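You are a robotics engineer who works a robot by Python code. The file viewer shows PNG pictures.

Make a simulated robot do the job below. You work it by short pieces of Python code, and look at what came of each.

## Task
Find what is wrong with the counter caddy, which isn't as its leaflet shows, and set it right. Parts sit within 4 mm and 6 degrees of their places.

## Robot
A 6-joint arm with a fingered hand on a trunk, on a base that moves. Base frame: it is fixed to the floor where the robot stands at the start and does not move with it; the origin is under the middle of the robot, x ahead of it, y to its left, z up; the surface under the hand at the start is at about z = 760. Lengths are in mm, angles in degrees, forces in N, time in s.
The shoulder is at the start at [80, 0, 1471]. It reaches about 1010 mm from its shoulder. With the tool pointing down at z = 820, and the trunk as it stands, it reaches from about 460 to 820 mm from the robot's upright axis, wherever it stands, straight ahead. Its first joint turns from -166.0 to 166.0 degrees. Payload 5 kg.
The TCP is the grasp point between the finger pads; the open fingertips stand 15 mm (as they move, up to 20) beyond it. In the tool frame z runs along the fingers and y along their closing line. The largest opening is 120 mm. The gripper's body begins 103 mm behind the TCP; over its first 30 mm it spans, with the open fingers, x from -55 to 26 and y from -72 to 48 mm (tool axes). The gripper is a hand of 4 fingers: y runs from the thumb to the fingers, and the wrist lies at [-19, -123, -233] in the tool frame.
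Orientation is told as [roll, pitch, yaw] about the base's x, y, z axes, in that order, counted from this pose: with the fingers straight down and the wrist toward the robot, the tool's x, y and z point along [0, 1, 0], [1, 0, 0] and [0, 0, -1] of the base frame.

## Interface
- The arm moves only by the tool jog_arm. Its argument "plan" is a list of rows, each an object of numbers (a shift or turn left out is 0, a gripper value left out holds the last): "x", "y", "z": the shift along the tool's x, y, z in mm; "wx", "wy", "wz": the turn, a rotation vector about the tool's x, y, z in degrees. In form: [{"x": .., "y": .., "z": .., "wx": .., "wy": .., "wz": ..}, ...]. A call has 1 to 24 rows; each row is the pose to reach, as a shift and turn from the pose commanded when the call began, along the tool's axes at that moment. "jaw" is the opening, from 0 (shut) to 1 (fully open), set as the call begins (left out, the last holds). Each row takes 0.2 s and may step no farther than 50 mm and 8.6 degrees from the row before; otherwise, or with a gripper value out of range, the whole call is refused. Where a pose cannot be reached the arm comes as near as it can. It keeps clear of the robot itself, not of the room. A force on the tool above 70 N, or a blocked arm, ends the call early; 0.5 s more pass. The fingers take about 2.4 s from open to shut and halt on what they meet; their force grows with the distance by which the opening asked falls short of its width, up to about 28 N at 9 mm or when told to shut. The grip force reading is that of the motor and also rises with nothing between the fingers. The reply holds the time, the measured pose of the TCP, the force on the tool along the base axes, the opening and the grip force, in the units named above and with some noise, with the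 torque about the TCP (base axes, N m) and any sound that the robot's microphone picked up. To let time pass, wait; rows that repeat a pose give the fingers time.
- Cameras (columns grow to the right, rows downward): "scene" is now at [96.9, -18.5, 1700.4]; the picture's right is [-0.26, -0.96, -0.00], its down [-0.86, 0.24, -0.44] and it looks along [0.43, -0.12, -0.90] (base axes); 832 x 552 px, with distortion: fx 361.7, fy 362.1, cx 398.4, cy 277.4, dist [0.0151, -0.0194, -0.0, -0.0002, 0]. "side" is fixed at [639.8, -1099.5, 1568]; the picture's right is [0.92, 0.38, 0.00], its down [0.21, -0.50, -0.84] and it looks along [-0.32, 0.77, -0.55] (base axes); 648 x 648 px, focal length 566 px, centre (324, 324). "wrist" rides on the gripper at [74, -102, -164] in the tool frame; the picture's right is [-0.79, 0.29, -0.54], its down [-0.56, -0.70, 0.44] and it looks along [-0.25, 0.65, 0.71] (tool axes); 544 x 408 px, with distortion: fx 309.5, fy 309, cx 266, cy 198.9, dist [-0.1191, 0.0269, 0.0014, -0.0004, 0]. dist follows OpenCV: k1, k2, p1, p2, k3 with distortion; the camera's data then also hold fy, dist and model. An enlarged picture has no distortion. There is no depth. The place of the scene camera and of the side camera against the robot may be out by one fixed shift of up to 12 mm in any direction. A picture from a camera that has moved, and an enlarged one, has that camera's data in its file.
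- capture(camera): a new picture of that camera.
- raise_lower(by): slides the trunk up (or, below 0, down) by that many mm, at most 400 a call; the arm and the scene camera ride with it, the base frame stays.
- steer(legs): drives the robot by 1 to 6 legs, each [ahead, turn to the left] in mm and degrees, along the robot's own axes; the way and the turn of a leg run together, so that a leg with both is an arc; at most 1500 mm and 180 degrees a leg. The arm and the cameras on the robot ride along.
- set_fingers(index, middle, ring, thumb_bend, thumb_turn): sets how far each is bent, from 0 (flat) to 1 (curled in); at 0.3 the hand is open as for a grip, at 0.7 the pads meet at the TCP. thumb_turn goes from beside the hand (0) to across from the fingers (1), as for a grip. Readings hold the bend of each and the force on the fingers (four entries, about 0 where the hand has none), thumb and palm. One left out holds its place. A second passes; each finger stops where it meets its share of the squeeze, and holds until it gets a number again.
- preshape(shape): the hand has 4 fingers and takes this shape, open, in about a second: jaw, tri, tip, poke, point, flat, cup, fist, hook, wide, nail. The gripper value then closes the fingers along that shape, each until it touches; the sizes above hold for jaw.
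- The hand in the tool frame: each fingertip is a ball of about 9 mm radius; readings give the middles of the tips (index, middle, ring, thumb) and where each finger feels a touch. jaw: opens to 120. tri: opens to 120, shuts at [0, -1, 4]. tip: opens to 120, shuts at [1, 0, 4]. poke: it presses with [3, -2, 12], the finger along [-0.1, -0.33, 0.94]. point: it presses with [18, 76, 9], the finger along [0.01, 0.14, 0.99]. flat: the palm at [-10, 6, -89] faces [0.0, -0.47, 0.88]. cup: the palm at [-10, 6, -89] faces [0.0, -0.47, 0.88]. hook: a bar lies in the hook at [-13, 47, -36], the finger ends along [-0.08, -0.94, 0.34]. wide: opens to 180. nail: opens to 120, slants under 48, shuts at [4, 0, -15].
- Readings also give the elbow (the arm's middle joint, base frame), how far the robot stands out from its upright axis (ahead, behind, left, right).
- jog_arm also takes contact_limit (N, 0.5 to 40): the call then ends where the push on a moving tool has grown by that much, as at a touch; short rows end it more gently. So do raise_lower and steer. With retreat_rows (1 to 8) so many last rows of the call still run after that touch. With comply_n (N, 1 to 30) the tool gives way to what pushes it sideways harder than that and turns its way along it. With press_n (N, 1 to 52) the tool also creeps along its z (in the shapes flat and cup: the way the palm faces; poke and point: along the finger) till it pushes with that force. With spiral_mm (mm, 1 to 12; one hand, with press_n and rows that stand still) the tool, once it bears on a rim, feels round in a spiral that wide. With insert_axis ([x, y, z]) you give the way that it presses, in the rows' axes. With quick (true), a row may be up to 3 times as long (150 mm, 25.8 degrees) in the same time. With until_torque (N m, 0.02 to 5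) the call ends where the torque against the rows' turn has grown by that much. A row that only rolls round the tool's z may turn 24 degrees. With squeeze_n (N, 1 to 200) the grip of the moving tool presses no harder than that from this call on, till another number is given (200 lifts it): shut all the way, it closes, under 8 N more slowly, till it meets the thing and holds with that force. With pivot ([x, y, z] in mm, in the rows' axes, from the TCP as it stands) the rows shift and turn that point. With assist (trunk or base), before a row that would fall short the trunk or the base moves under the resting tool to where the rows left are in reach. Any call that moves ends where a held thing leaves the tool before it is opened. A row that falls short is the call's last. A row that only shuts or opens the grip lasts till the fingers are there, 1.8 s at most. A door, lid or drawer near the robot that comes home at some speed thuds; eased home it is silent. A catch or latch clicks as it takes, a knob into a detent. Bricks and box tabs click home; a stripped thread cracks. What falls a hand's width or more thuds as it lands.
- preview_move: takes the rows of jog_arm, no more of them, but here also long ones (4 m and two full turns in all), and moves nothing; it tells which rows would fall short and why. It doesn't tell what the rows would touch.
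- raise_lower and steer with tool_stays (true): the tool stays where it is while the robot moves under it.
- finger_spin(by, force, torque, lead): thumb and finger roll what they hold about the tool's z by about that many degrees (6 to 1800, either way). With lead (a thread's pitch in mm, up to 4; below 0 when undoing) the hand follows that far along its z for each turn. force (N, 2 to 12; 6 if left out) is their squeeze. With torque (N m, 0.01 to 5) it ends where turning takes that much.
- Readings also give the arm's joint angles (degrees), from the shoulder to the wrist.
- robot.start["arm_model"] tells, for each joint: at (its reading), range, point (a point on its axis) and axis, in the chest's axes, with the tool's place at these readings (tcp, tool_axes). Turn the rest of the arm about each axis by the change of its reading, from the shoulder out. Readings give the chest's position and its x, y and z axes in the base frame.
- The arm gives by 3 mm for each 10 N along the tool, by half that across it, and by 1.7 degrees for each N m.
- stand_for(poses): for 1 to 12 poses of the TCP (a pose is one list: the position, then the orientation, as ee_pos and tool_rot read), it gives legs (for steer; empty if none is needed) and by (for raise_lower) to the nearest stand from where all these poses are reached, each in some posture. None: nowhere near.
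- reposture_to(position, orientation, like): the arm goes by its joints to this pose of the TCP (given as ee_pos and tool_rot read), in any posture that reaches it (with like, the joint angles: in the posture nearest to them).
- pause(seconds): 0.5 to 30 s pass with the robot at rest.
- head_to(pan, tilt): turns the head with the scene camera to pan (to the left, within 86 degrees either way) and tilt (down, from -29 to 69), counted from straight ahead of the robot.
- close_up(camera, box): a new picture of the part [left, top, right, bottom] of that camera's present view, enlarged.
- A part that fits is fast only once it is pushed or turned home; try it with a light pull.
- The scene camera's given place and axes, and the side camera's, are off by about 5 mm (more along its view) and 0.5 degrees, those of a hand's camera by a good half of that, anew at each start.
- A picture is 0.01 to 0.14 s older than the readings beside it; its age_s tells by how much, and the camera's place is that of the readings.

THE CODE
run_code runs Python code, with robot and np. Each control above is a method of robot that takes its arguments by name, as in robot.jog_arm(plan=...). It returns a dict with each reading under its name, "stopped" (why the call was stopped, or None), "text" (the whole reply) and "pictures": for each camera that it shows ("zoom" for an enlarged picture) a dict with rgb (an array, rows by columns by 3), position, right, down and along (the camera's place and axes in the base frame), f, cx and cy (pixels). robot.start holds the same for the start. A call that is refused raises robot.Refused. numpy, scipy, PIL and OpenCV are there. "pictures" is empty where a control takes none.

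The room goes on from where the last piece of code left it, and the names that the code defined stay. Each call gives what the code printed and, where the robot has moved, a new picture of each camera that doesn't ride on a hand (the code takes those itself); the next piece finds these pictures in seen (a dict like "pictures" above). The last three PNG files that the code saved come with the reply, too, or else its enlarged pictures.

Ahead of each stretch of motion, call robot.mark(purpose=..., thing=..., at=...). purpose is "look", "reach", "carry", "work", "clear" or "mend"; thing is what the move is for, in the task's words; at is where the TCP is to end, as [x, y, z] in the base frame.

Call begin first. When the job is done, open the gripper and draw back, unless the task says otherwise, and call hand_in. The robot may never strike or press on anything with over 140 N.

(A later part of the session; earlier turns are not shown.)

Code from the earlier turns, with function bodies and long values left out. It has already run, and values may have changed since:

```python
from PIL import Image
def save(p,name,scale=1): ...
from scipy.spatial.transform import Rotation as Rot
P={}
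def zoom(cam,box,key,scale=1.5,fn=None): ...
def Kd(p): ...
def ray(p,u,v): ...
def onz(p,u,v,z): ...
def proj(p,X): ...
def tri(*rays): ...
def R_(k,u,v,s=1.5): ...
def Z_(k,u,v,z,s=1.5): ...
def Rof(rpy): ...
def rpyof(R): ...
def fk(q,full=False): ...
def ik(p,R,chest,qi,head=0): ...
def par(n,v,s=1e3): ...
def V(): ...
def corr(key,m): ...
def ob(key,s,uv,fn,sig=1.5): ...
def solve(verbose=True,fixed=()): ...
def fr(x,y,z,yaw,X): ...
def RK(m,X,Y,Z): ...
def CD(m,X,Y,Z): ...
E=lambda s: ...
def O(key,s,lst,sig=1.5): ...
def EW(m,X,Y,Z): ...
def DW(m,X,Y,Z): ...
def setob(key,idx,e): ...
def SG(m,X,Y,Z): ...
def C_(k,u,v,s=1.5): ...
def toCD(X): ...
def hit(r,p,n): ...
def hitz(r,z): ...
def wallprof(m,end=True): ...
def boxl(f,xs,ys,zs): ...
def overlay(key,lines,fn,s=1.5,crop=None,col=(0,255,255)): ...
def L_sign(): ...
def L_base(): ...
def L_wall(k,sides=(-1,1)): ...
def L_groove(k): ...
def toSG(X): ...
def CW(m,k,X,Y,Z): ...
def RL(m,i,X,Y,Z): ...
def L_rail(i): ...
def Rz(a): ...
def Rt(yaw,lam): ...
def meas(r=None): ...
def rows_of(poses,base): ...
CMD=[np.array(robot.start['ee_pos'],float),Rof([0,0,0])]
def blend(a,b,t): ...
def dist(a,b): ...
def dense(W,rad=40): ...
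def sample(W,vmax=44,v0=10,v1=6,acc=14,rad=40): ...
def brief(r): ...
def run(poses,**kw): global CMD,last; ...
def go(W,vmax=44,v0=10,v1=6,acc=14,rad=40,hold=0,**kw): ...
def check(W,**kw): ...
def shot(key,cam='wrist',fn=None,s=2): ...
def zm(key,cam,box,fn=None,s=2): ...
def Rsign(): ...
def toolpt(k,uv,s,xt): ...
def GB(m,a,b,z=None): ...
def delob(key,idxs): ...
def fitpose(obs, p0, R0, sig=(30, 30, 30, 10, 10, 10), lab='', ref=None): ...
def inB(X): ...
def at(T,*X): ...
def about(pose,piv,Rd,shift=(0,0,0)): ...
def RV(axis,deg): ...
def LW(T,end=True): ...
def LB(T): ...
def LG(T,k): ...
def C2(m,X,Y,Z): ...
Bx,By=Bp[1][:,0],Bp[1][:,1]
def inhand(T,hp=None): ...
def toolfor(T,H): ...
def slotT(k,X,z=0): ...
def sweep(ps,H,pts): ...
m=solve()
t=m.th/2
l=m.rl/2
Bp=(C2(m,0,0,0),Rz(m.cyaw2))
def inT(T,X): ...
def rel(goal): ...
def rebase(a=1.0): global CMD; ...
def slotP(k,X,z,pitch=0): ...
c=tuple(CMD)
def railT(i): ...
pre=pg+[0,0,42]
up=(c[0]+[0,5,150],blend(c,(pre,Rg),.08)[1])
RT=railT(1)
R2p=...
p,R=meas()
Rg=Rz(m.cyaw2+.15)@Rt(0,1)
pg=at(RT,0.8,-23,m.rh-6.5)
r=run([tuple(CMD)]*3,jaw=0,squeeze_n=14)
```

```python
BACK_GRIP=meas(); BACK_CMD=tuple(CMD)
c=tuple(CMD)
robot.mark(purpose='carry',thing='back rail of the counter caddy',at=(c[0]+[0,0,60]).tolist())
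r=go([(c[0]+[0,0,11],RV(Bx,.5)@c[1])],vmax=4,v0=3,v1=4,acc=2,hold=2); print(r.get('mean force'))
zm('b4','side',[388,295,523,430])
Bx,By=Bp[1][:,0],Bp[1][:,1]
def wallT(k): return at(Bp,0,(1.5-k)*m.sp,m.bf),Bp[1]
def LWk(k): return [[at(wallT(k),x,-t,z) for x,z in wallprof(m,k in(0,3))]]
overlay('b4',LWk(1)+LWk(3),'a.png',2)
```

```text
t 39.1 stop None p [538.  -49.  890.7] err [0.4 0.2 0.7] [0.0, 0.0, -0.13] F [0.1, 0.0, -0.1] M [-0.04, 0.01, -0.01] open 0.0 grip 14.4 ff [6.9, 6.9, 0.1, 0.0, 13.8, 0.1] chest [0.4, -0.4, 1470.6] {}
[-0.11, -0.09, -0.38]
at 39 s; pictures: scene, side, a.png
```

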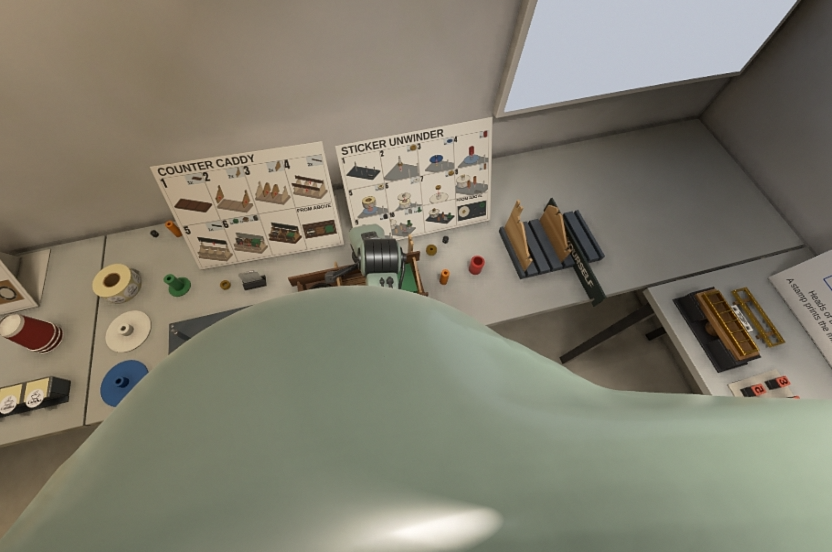

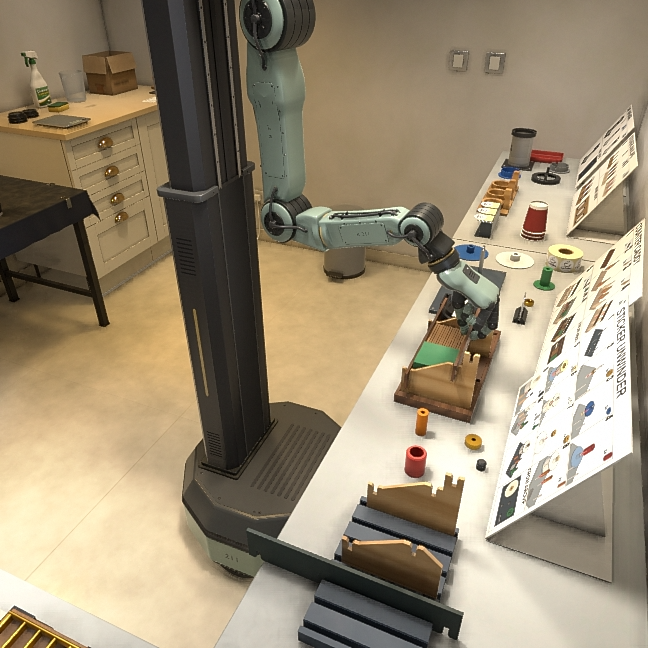

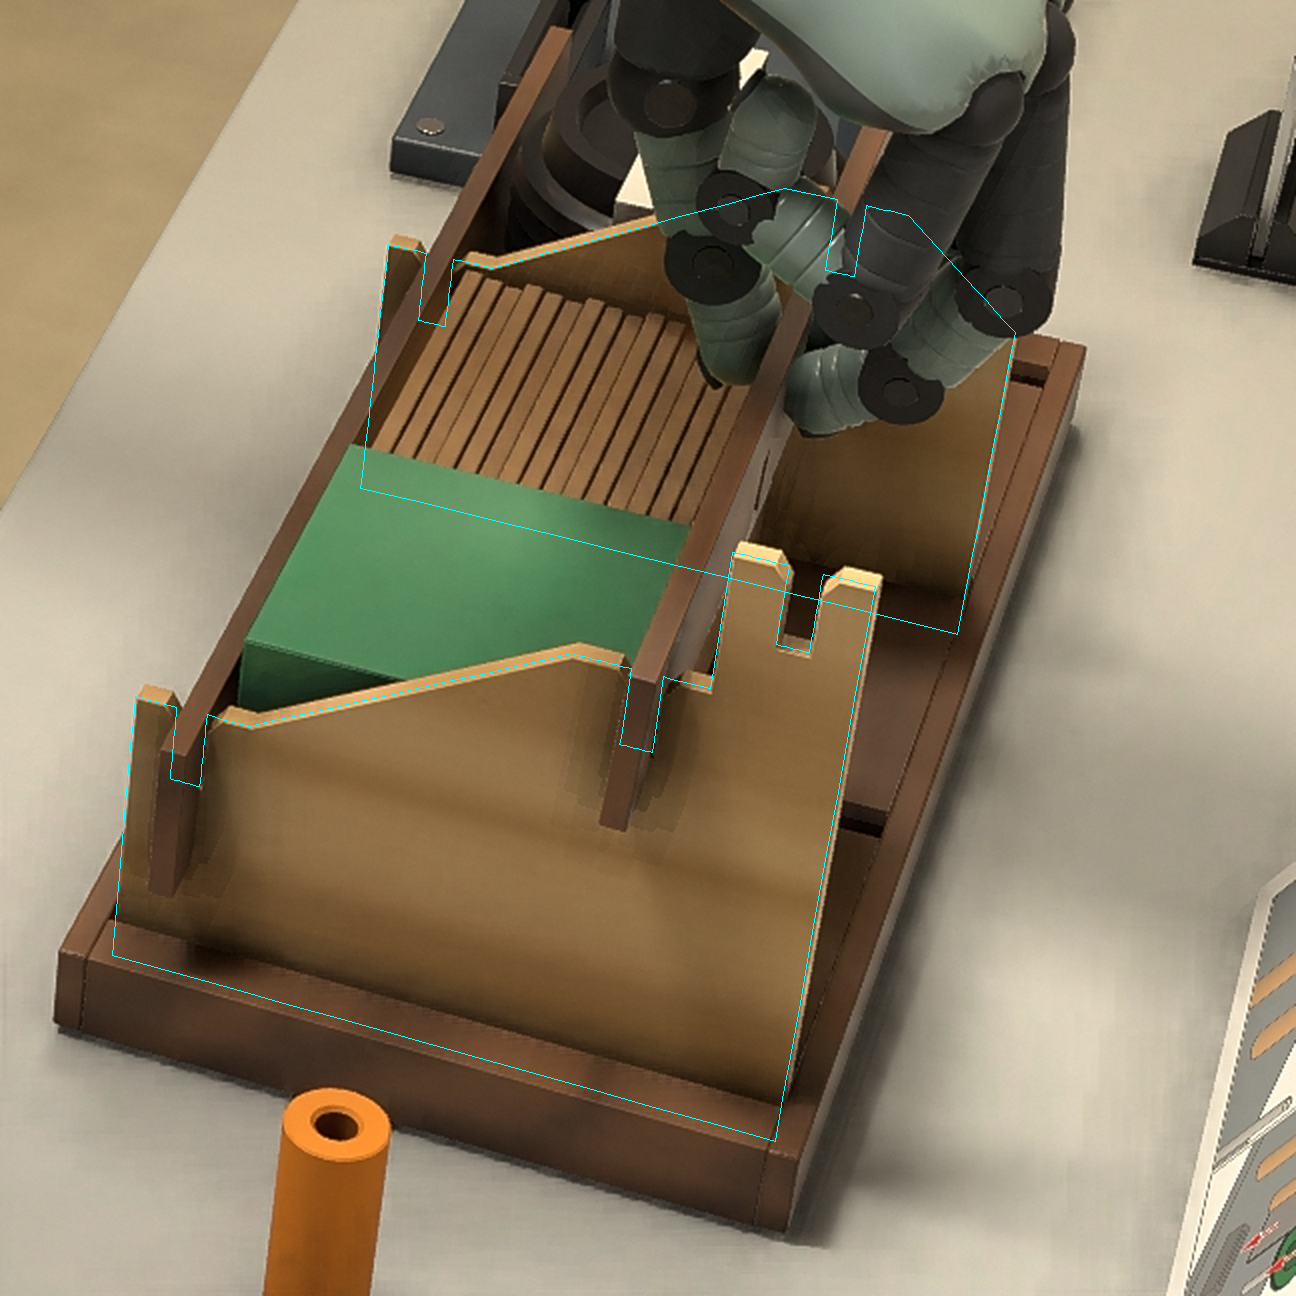

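```python
R2p=fitpose([('b4',2,(632,677),(-t,-l,m.rh)),('b4',2,(657,683),(t,-l,m.rh)),('b4',2,(600,824),(-t,-l,0)),('b4',2,(626,831),(t,-l,0)),('b4',2,(867,127),(-t,l,m.rh),3)],RT[0]+[0,1.4,11],RT[1],sig=(1,1,1,2,5,.4),lab='back rail',ref=RT[1])
H=inhand(R2p); print('in hand',H[0],Rot.from_matrix(Rt(0,1)@H[1]).as_euler('xyz',degrees=True),'TCP in rail',-H[1].T@H[0])
seat=toolfor(slotT(2,22),H); hov=toolfor(slotP(2,22,27,2.5),H); print(seat[0],rpyof(seat[1]))
c=tuple(CMD)
lv=toolfor((RT[0]+[0,1.4,50],RT[1]),H)
W=[(c[0]+[0,0,14],c[1],8),(lv[0]+[0,0,55],lv[1],30),([490,-330,995],blend(lv,hov,.55)[1],170),(hov[0]+[0,0,165],hov[1],60),hov]
ps=sample([c]+W,v0=6,acc=12); print(len(ps))
S=sweep(dense([c]+W),H,[(0,y,0) for y in np.linspace(-l,l,60)]).reshape(-1,3)
for nm,y0,x0,x1,top in [('end',-489,575,612,915),('caddy end',-175,540,580,921)]:
    k=(abs(S[:,1]-y0)<12)&(S[:,0]>x0+4)&(S[:,0]<x1); print(nm,S[k,2].min()-top if k.any() else None)
print(robot.preview_move(plan=rows_of(ps[::2],CMD))['text'][:60])
```

```text
back rail p [532.1 -26.1 823.7] rot xyz [-9.52, 1.26, 1.69] sd [0.81, 1.28, 1.18, 0.26, 0.62, 0.25] res [4.8, 4.5, 4.3, 4.2, 2.9]
in hand [21.  -6.7 67.5] [-10.1   0.9   1.7] TCP in rail [  5.  -33.7  62.3]
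[ 429.7 -530.6  828.3] [ 11.1  -0.6 -92.8]
21
end 36.542503857539714
caddy end 19.272230693765778
every row is in reach
fingertips at the last pose, as now be
at 39 s; pictures: scene, side
```

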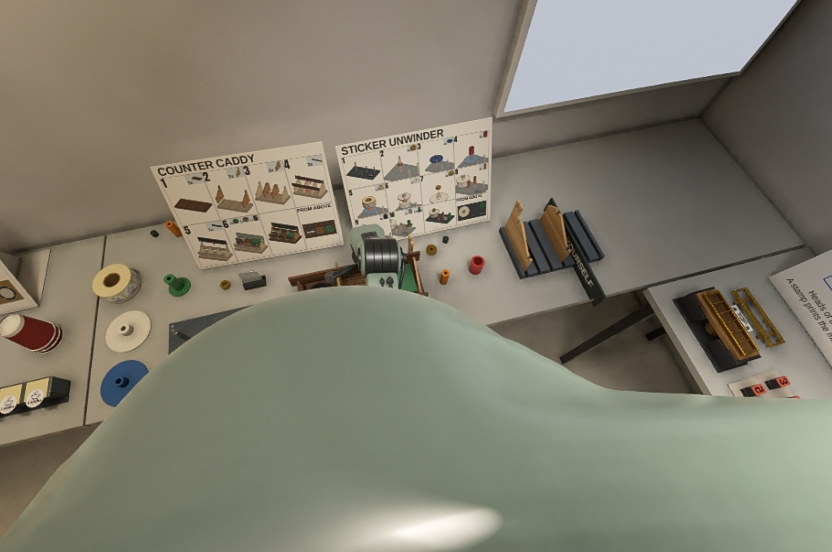

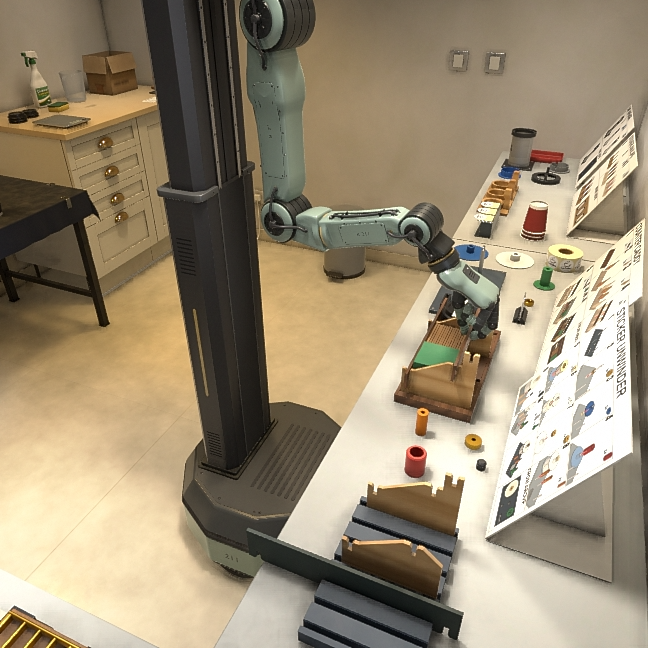

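```python
zm('b5','wrist',[0,100,440,408],'a.png',2.2)
```

```text
at 39 s; pictures: a.png
```

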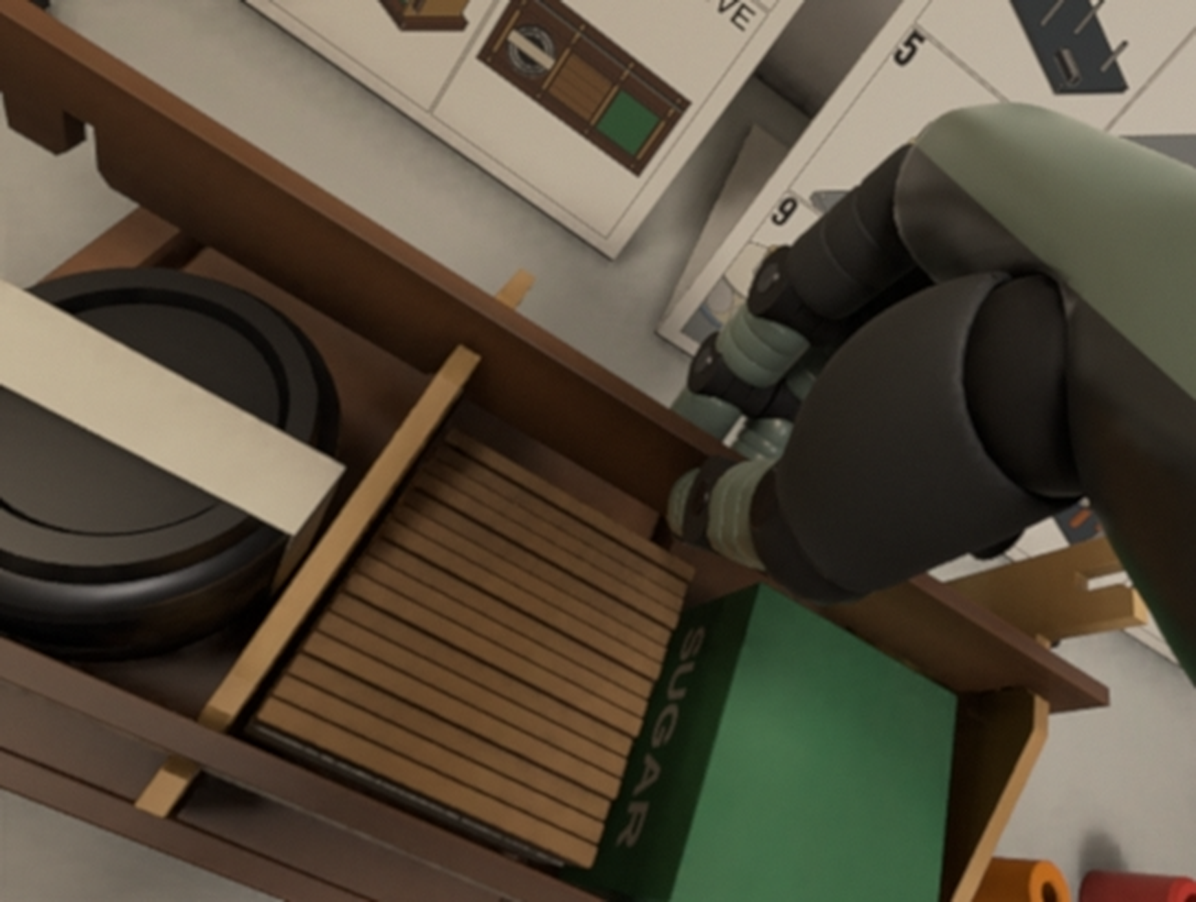

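```python
yn=1.5*m.sp
R2p=fitpose([('b4',2,(632,677),(-t,-l,m.rh)),('b4',2,(657,683),(t,-l,m.rh)),('b4',2,(600,824),(-t,-l,0)),('b4',2,(626,831),(t,-l,0)),('b5',2.2,(9,125),(-t,l,0),3),('b5',2.2,(67,111),(-t,yn+m.nw/2,m.nd),3),('b5',2.2,(95,127),(-t,yn-m.nw/2,m.nd),3),('b5',2.2,(1108,706),(-t,-l,m.rh),3),('b5',2.2,(1110,690),(t,-l,m.rh),3)],RT[0]+[0,1.4,11],RT[1],sig=(3,3,3,3,5,2),lab='back rail',ref=RT[1])
H=inhand(R2p); e=Rot.from_matrix(Rt(0,1)@H[1]).as_euler('xyz',degrees=True); print('in hand',H[0],e,'TCP in rail',-H[1].T@H[0])
assert abs(e[0])<2 and abs(e[1])<5 and abs(e[2])<1.5
seat=toolfor(slotT(2,22),H); hov=toolfor(slotP(2,22,25,2.5),H); print(seat[0],rpyof(seat[1]))
c=tuple(CMD)
lv=toolfor((RT[0]+[0,1.4,50],RT[1]),H)
W=[(c[0]+[0,0,14],c[1],8),(lv[0]+[0,0,60],lv[1],30),([490,-330,995],blend(lv,hov,.55)[1],170),(hov[0]+[0,0,165],hov[1],60),hov]
S=sweep(dense([c]+W),H,[(0,y,0) for y in np.linspace(-l,l,60)]).reshape(-1,3)
ok=True
for nm,y0,x0,x1,top in [('end',-489,575,612,915),('caddy end',-175,540,580,921)]:
    k=(abs(S[:,1]-y0)<12)&(S[:,0]>x0+4)&(S[:,0]<x1); d=S[k,2].min()-top if k.any() else 99; print(nm,d); ok&=d>12
assert ok
robot.mark(purpose='carry',thing='back rail of the counter caddy',at=seat[0].tolist())
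r=go(W,v0=6,acc=12)
zm('k8','scene',[480,170,660,330],'a.png',1.5)
zm('k9','side',[270,440,490,620],'b.png',2)
zm('k10','wrist',[0,100,440,408],'c.png',2.2)
```

```text
back rail p [536.8 -25.2 858.4] rot xyz [1.24, 2.76, 0.34] sd [0.36, 0.48, 0.68, 0.15, 0.57, 0.13] res [0.4, 1.0, 0.7, 0.4, 0.6, 0.7, 0.7, 1.5, 1.1]
in hand [22.9 -2.1 32.9] [0.6 2.8 0.3] TCP in rail [  0.3 -23.1  32.8]
[ 440.3 -526.2  798.8] [  0.4  -2.8 -91.3]
end 37.794271588334595
caddy end 39.89676412644042
t 43.8 stop None p [ 437.6 -525.9  823.3] err [-1.3  0.2 -0.4] [0.11, 0.27, 0.27] F [0.1, -0.5, -0.9] M [0.0, 0.04, 0.01] open 0.8 grip 13.8 ff [7.2, 6.8, 0.1, 0.0, 14.2, 0.1] chest [0.4, -0.7, 1470.6] {}
at 44 s; pictures: scene, side, a.png, b.png, c.png
```

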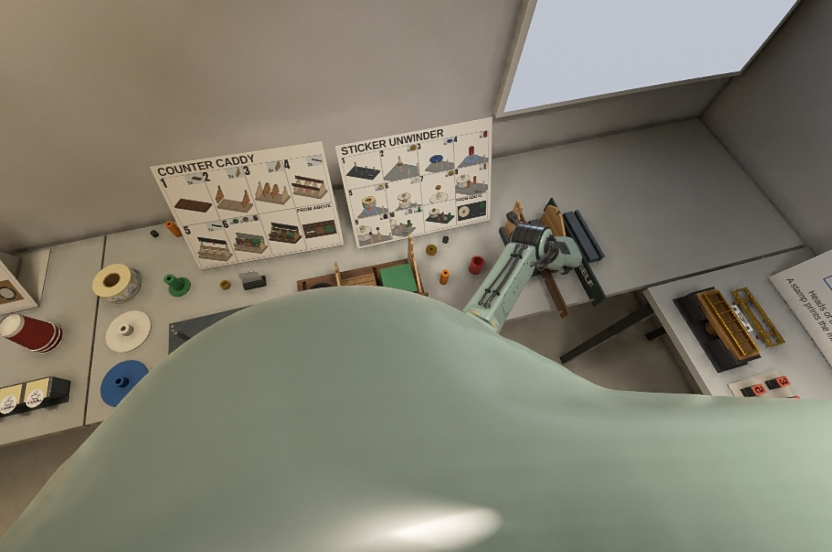

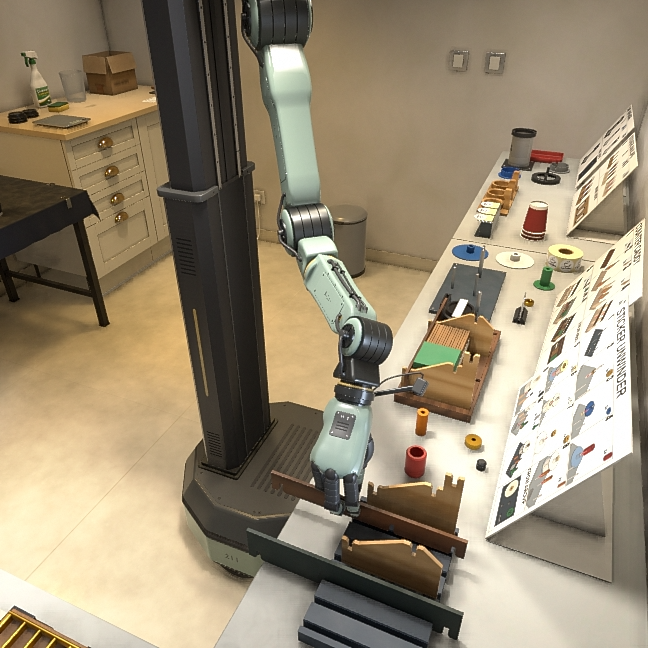

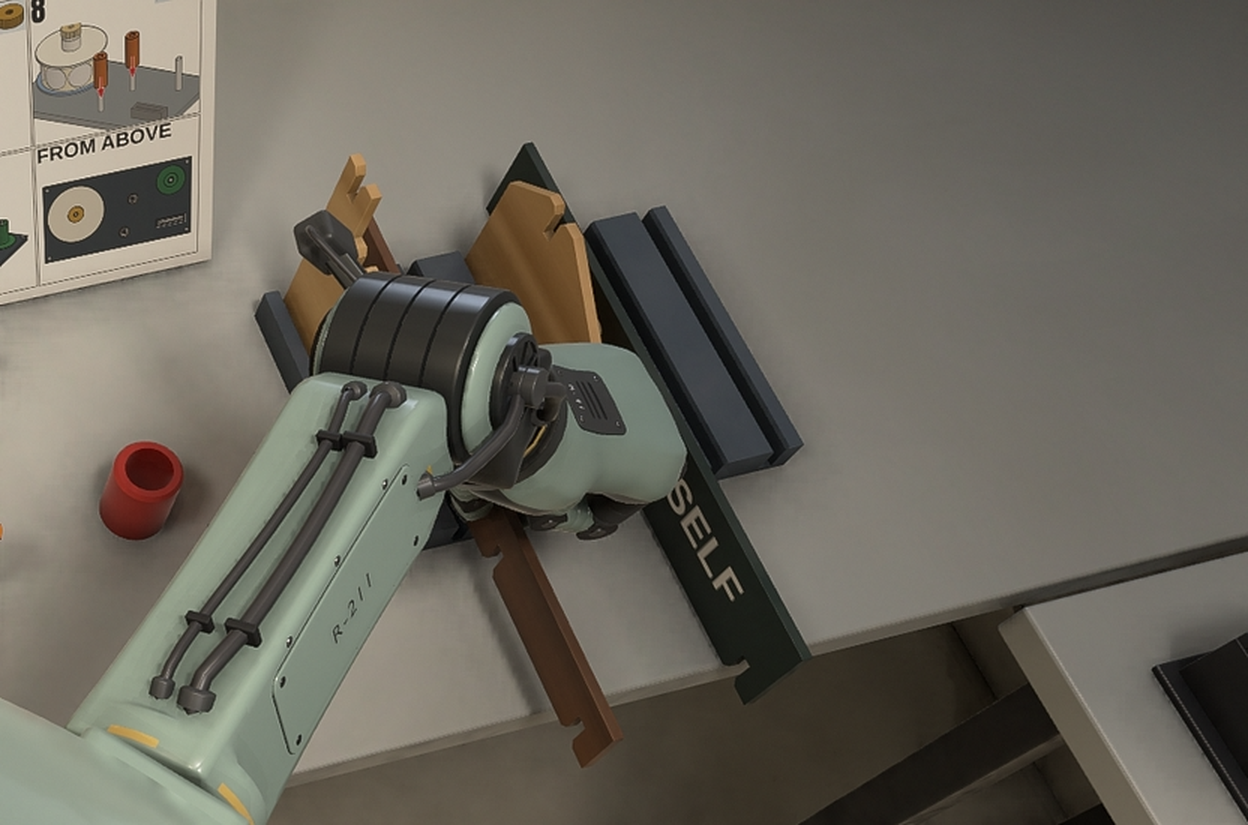

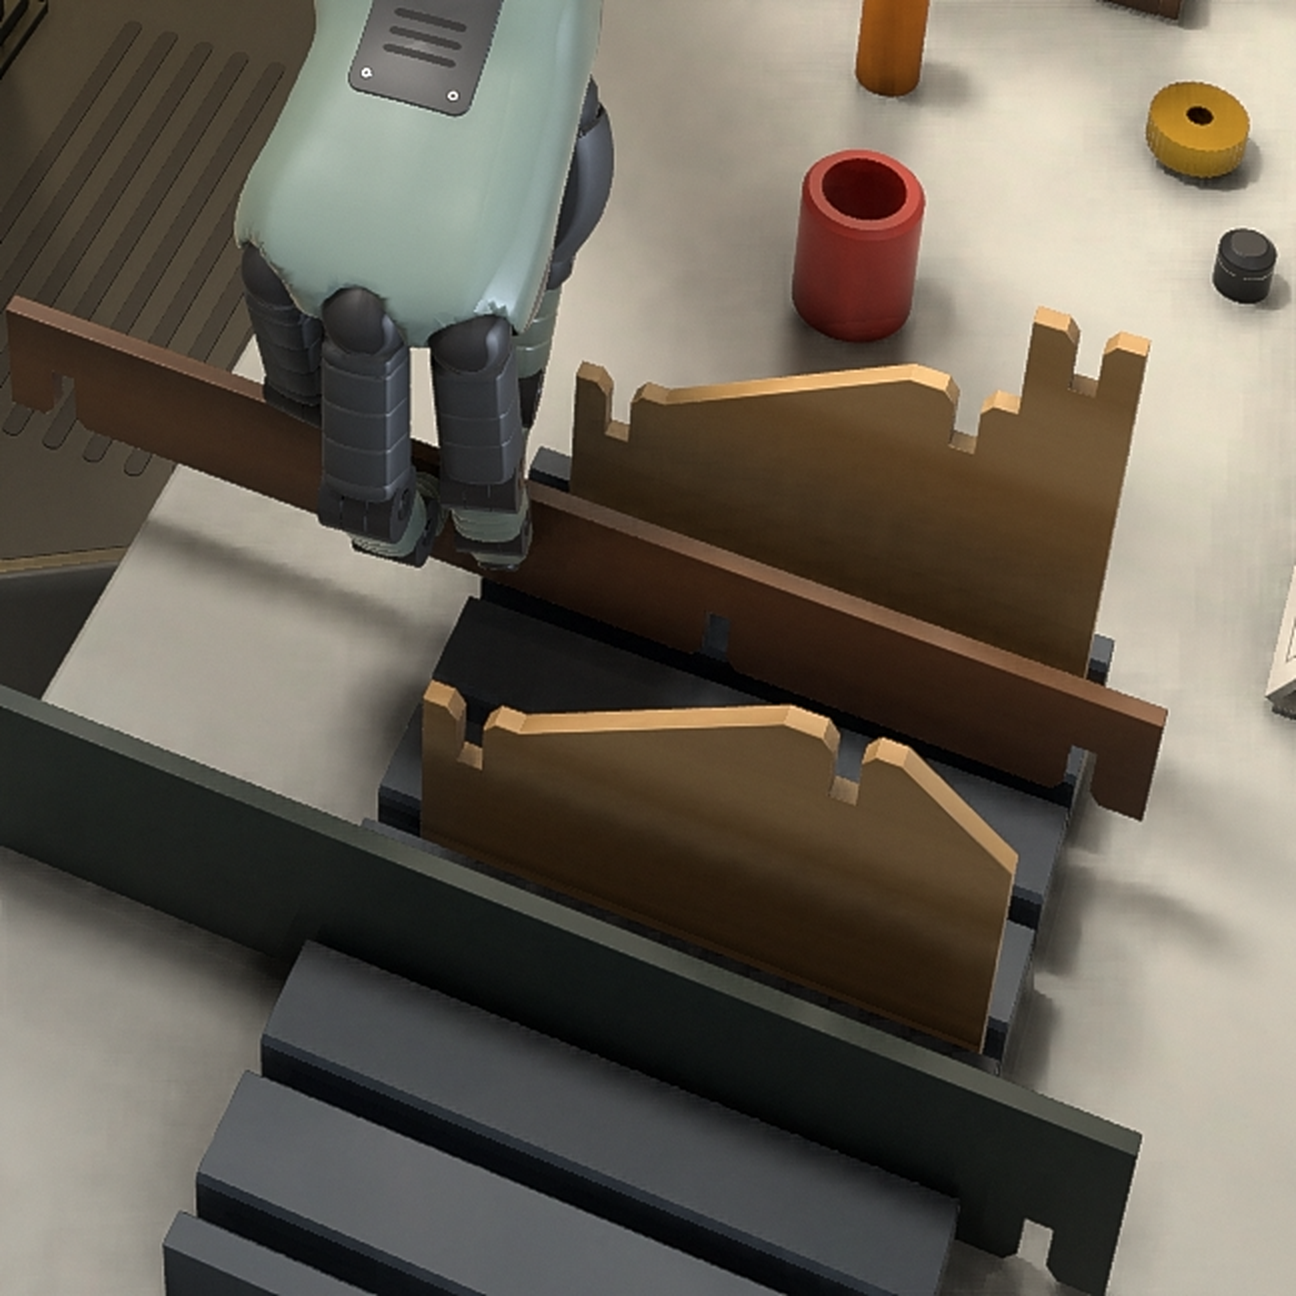

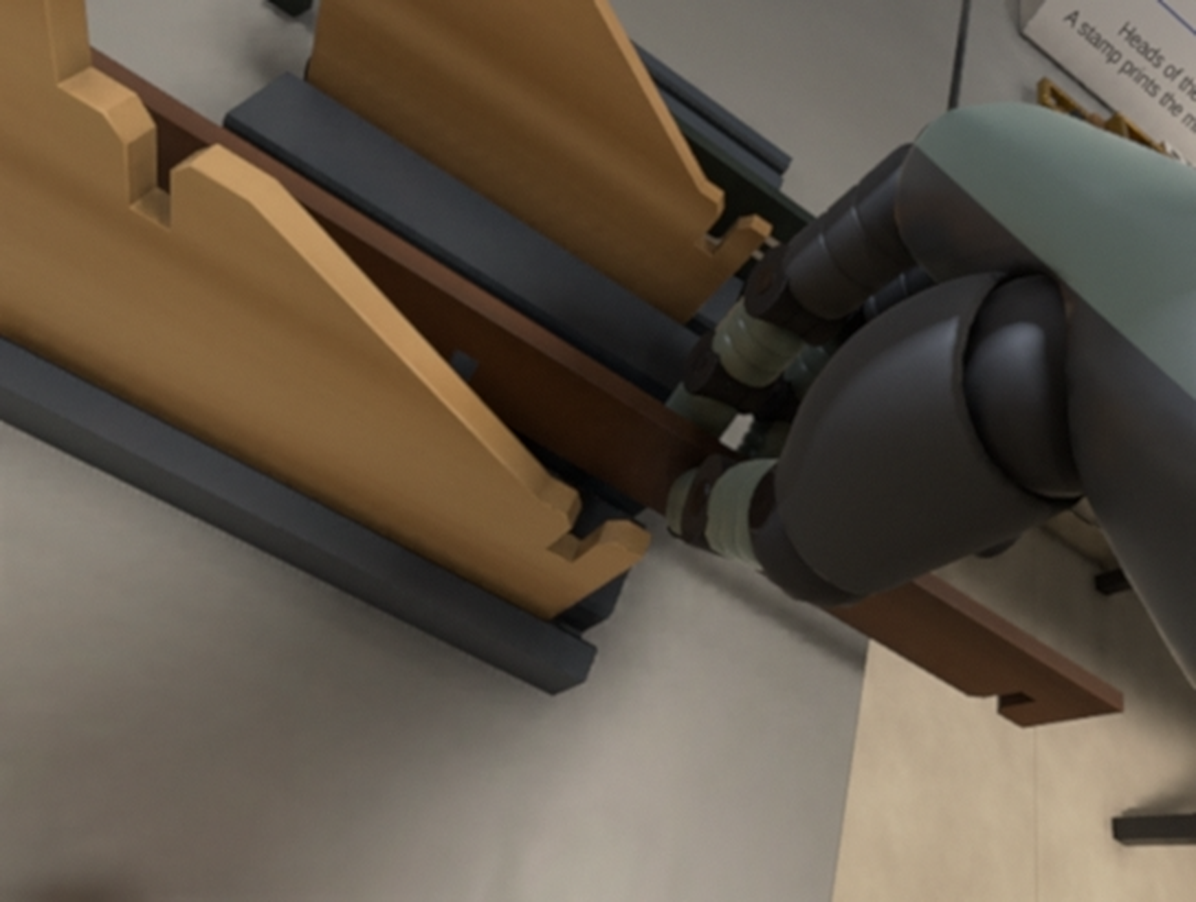

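```python
T2=slotT(2,22)
R2p=fitpose([('k8',1.5,(615,742),(-t,-l,m.rh)),('k8',1.5,(622,739),(t,-l,m.rh)),('k8',1.5,(583,768),(-t,-l,0)),
 ('k9',2,(7,310),(t,-l,m.rh)),('k9',2,(14,296),(-t,-l,m.rh)),('k9',2,(12,401),(t,-l,0)),('k9',2,(1162,728),(t,l,m.rh)),('k9',2,(1168,711),(-t,l,m.rh)),('k9',2,(1142,820),(t,l,0)),
 ('k10',2.2,(1124,712),(-t,-l,m.rh),3),('k10',2.2,(1122,695),(t,-l,m.rh),3),('k10',2.2,(1024,727),(-t,-l,0),3),('k10',2.2,(456,350),(-t,.5*m.sp+m.nw/2,m.nd),3),('k10',2.2,(479,363),(-t,.5*m.sp-m.nw/2,m.nd),3)],*slotP(2,22,25,2.5),lab='rail',ref=T2[1])
print('bottom edge in slot frame',[inT(T2,at(R2p,0,y,0)) for y in (-l,-22,0,147,l)],'rack top',m.rH-m.rf)
H=inhand(R2p); print('in hand',H[0],Rot.from_matrix(Rt(0,1)@H[1]).as_euler('xyz',degrees=True),'TCP in rail',-H[1].T@H[0])
print(CMD[0],meas()[0])
```

```text
rail p [ 461.8 -527.2  791.9] rot xyz [0.24, 0.23, -0.91] sd [0.2, 0.44, 0.41, 0.75, 0.16, 0.12] res [0.4, 1.6, 0.5, 1.5, 0.3, 0.3, 0.6, 0.4, 0.8, 0.6, 0.1, 1.3, 0.4, 0.3]
bottom edge in slot frame [array([  -1.7, -169.2,   26.6]), array([  0.6, -23.6,  26. ]), array([ 1. , -1.6, 25.9]), array([  3.3, 145.4,  25.3]), array([  3.7, 166. ,  25.2])] rack top 18.10461953494331
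in hand [22.8 -0.7 32.5] [-1.9  2.9 -0.9] TCP in rail [ -0.6 -24.4  31.3]
[ 438.9 -526.1  823.7] [ 437.6 -525.9  823.3]
at 44 s; pictures: none, as the robot has not moved
```

```python
zm('k11','side',[440,520,480,565],'a.png',1)
last=robot.pause(seconds=2); print(last['mean force'],last['moment'],meas()[0])
zm('k12','side',[440,520,480,565],'b.png',1)
a=np.asarray(P['k11']['rgb']).astype(np.uint8); b=np.asarray(P['k12']['rgb']).astype(np.uint8)
Image.fromarray(np.hstack([a,b,(np.clip(128+2*(a.astype(int)-b),0,255)).astype(np.uint8)])).save('c.png')
import os; os.remove('a.png'); os.remove('b.png')
```

```text
[0.05, 0.12, -0.4] [-0.01, 0.01, 0.02] [ 436.6 -526.1  824.4]
at 46 s; pictures: scene, side, c.png
```

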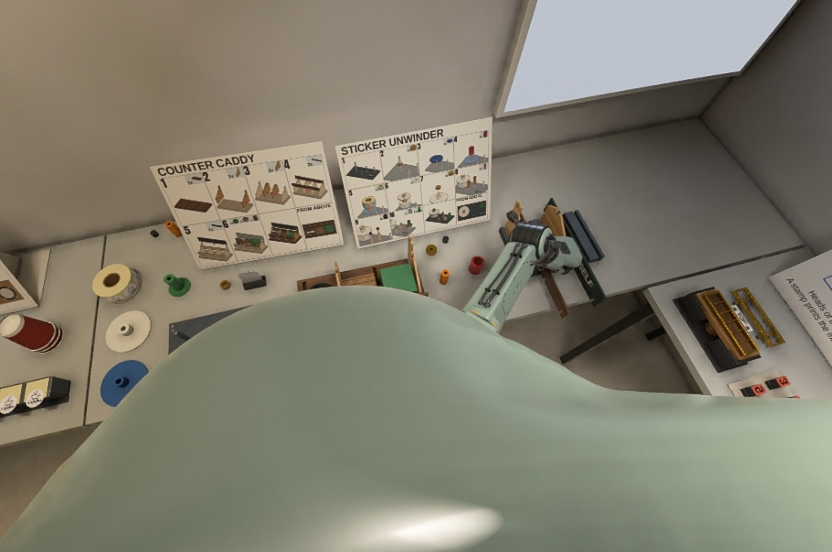

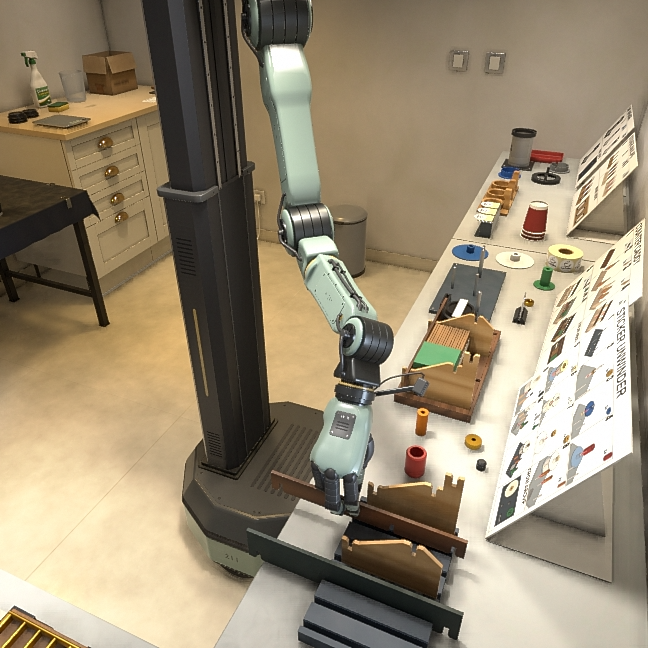

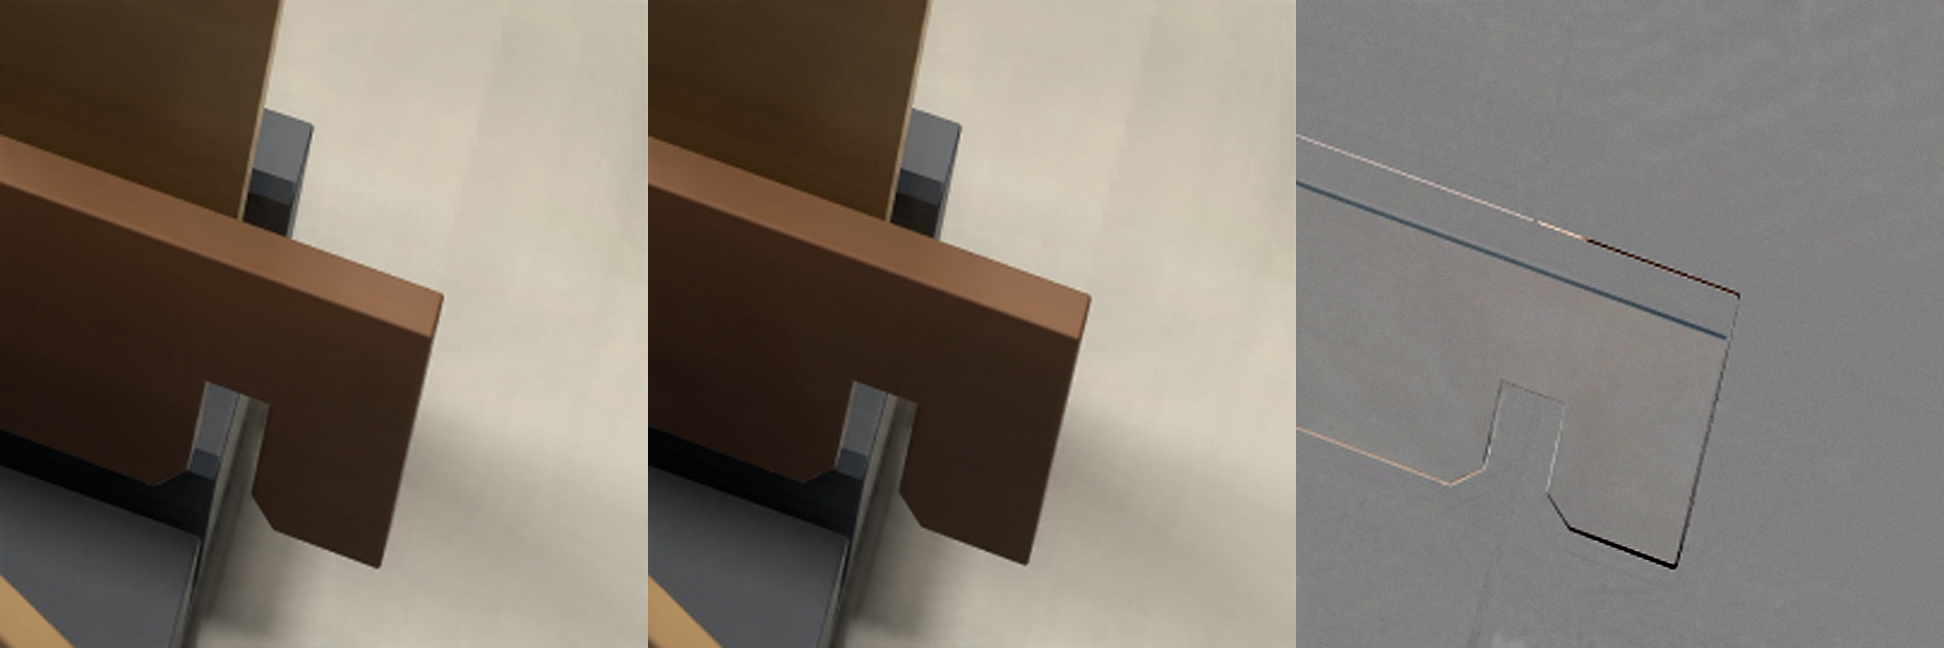

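```python
pm=(np.array([437.3,-526.0,823.7]),meas()[1])
def rel(goal,now=None):
    p,R=now or meas(); return CMD[0]+goal[0]-p, goal[1]@R.T@CMD[1]
W=[rel(toolfor(slotP(2,23,20,2),H),pm)+(3,),rel(toolfor(slotP(2,23,8,2.3),H),pm)+(4,),rel(toolfor(slotP(2,23,1.2,0),H),pm)]
print([x[0] for x in W])
robot.mark(purpose='carry',thing='back rail of the counter caddy',at=W[-1][0].tolist())
r=go(W,vmax=7,v0=6,v1=3,acc=3,contact_limit=6)
zm('k13','side',[270,440,490,620],'b.png',1.5)
```

```text
[array([ 440.6, -525.3,  817.2]), array([ 440.4, -525.3,  805.2]), array([ 441.7, -525.3,  798.5])]
t 47.5 stop None p [ 440.1 -525.6  801.1] err [-1.6 -0.3  2.6] [-0.06, 0.21, 0.07] F [-0.2, -0.1, 0.6] M [0.04, 0.02, -0.03] open 0.7 grip 14.0 ff [8.0, 6.7, 0.1, 0.0, 15.4, 0.1] chest [0.2, -0.4, 1470.6] {}
at 47 s; pictures: scene, side, b.png
```

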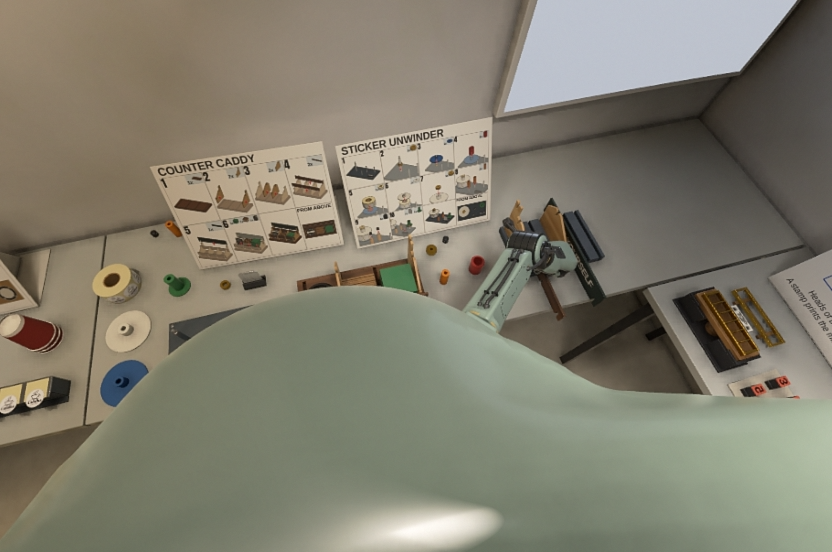

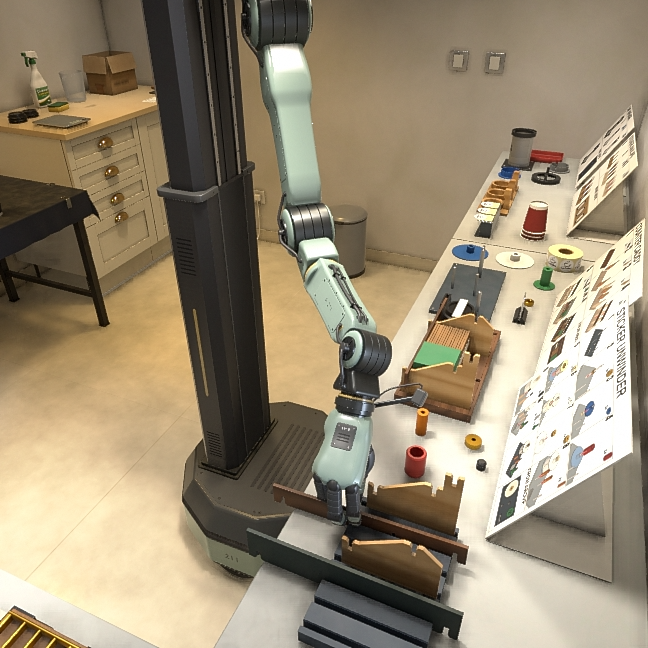

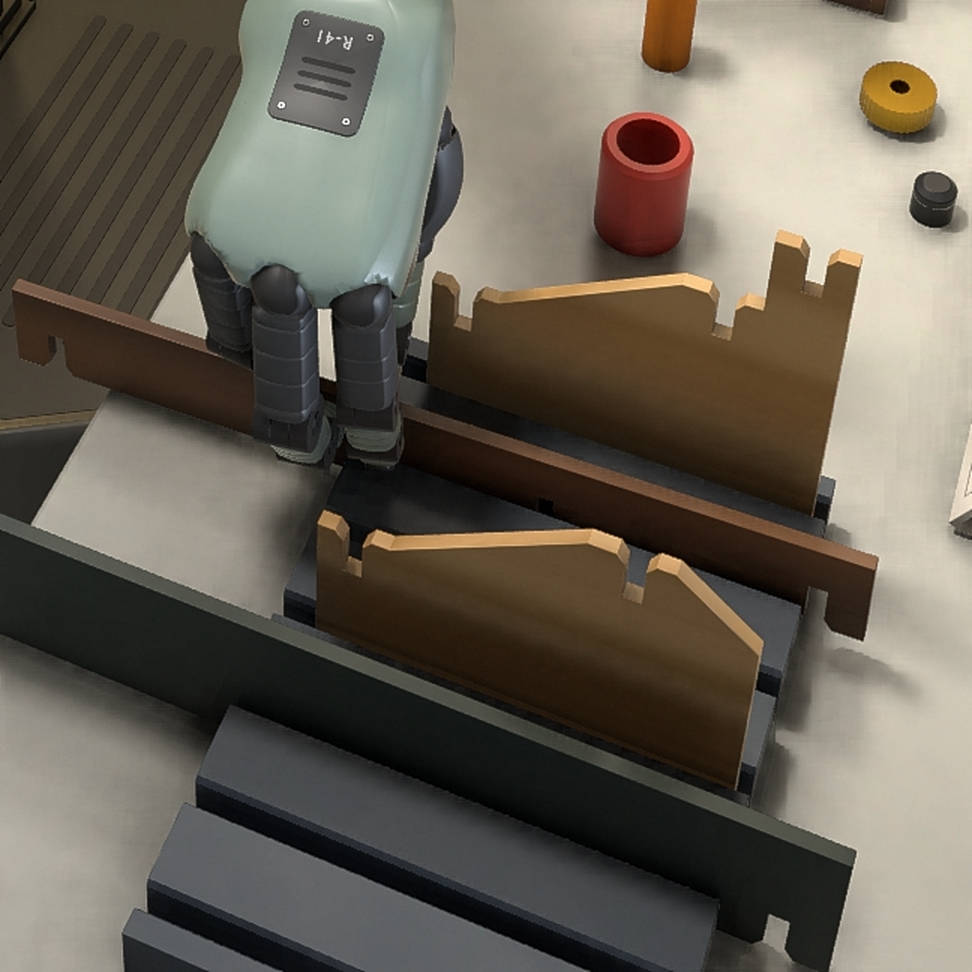

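```python
zm('k14','scene',[480,170,660,330],'a.png',1.5)
zm('k15','wrist',[0,100,440,408],'c.png',2.2)
zm('k16','side',[420,510,480,570],'b.png',1.5)
```

```text
at 47 s; pictures: a.png, c.png, b.png
```

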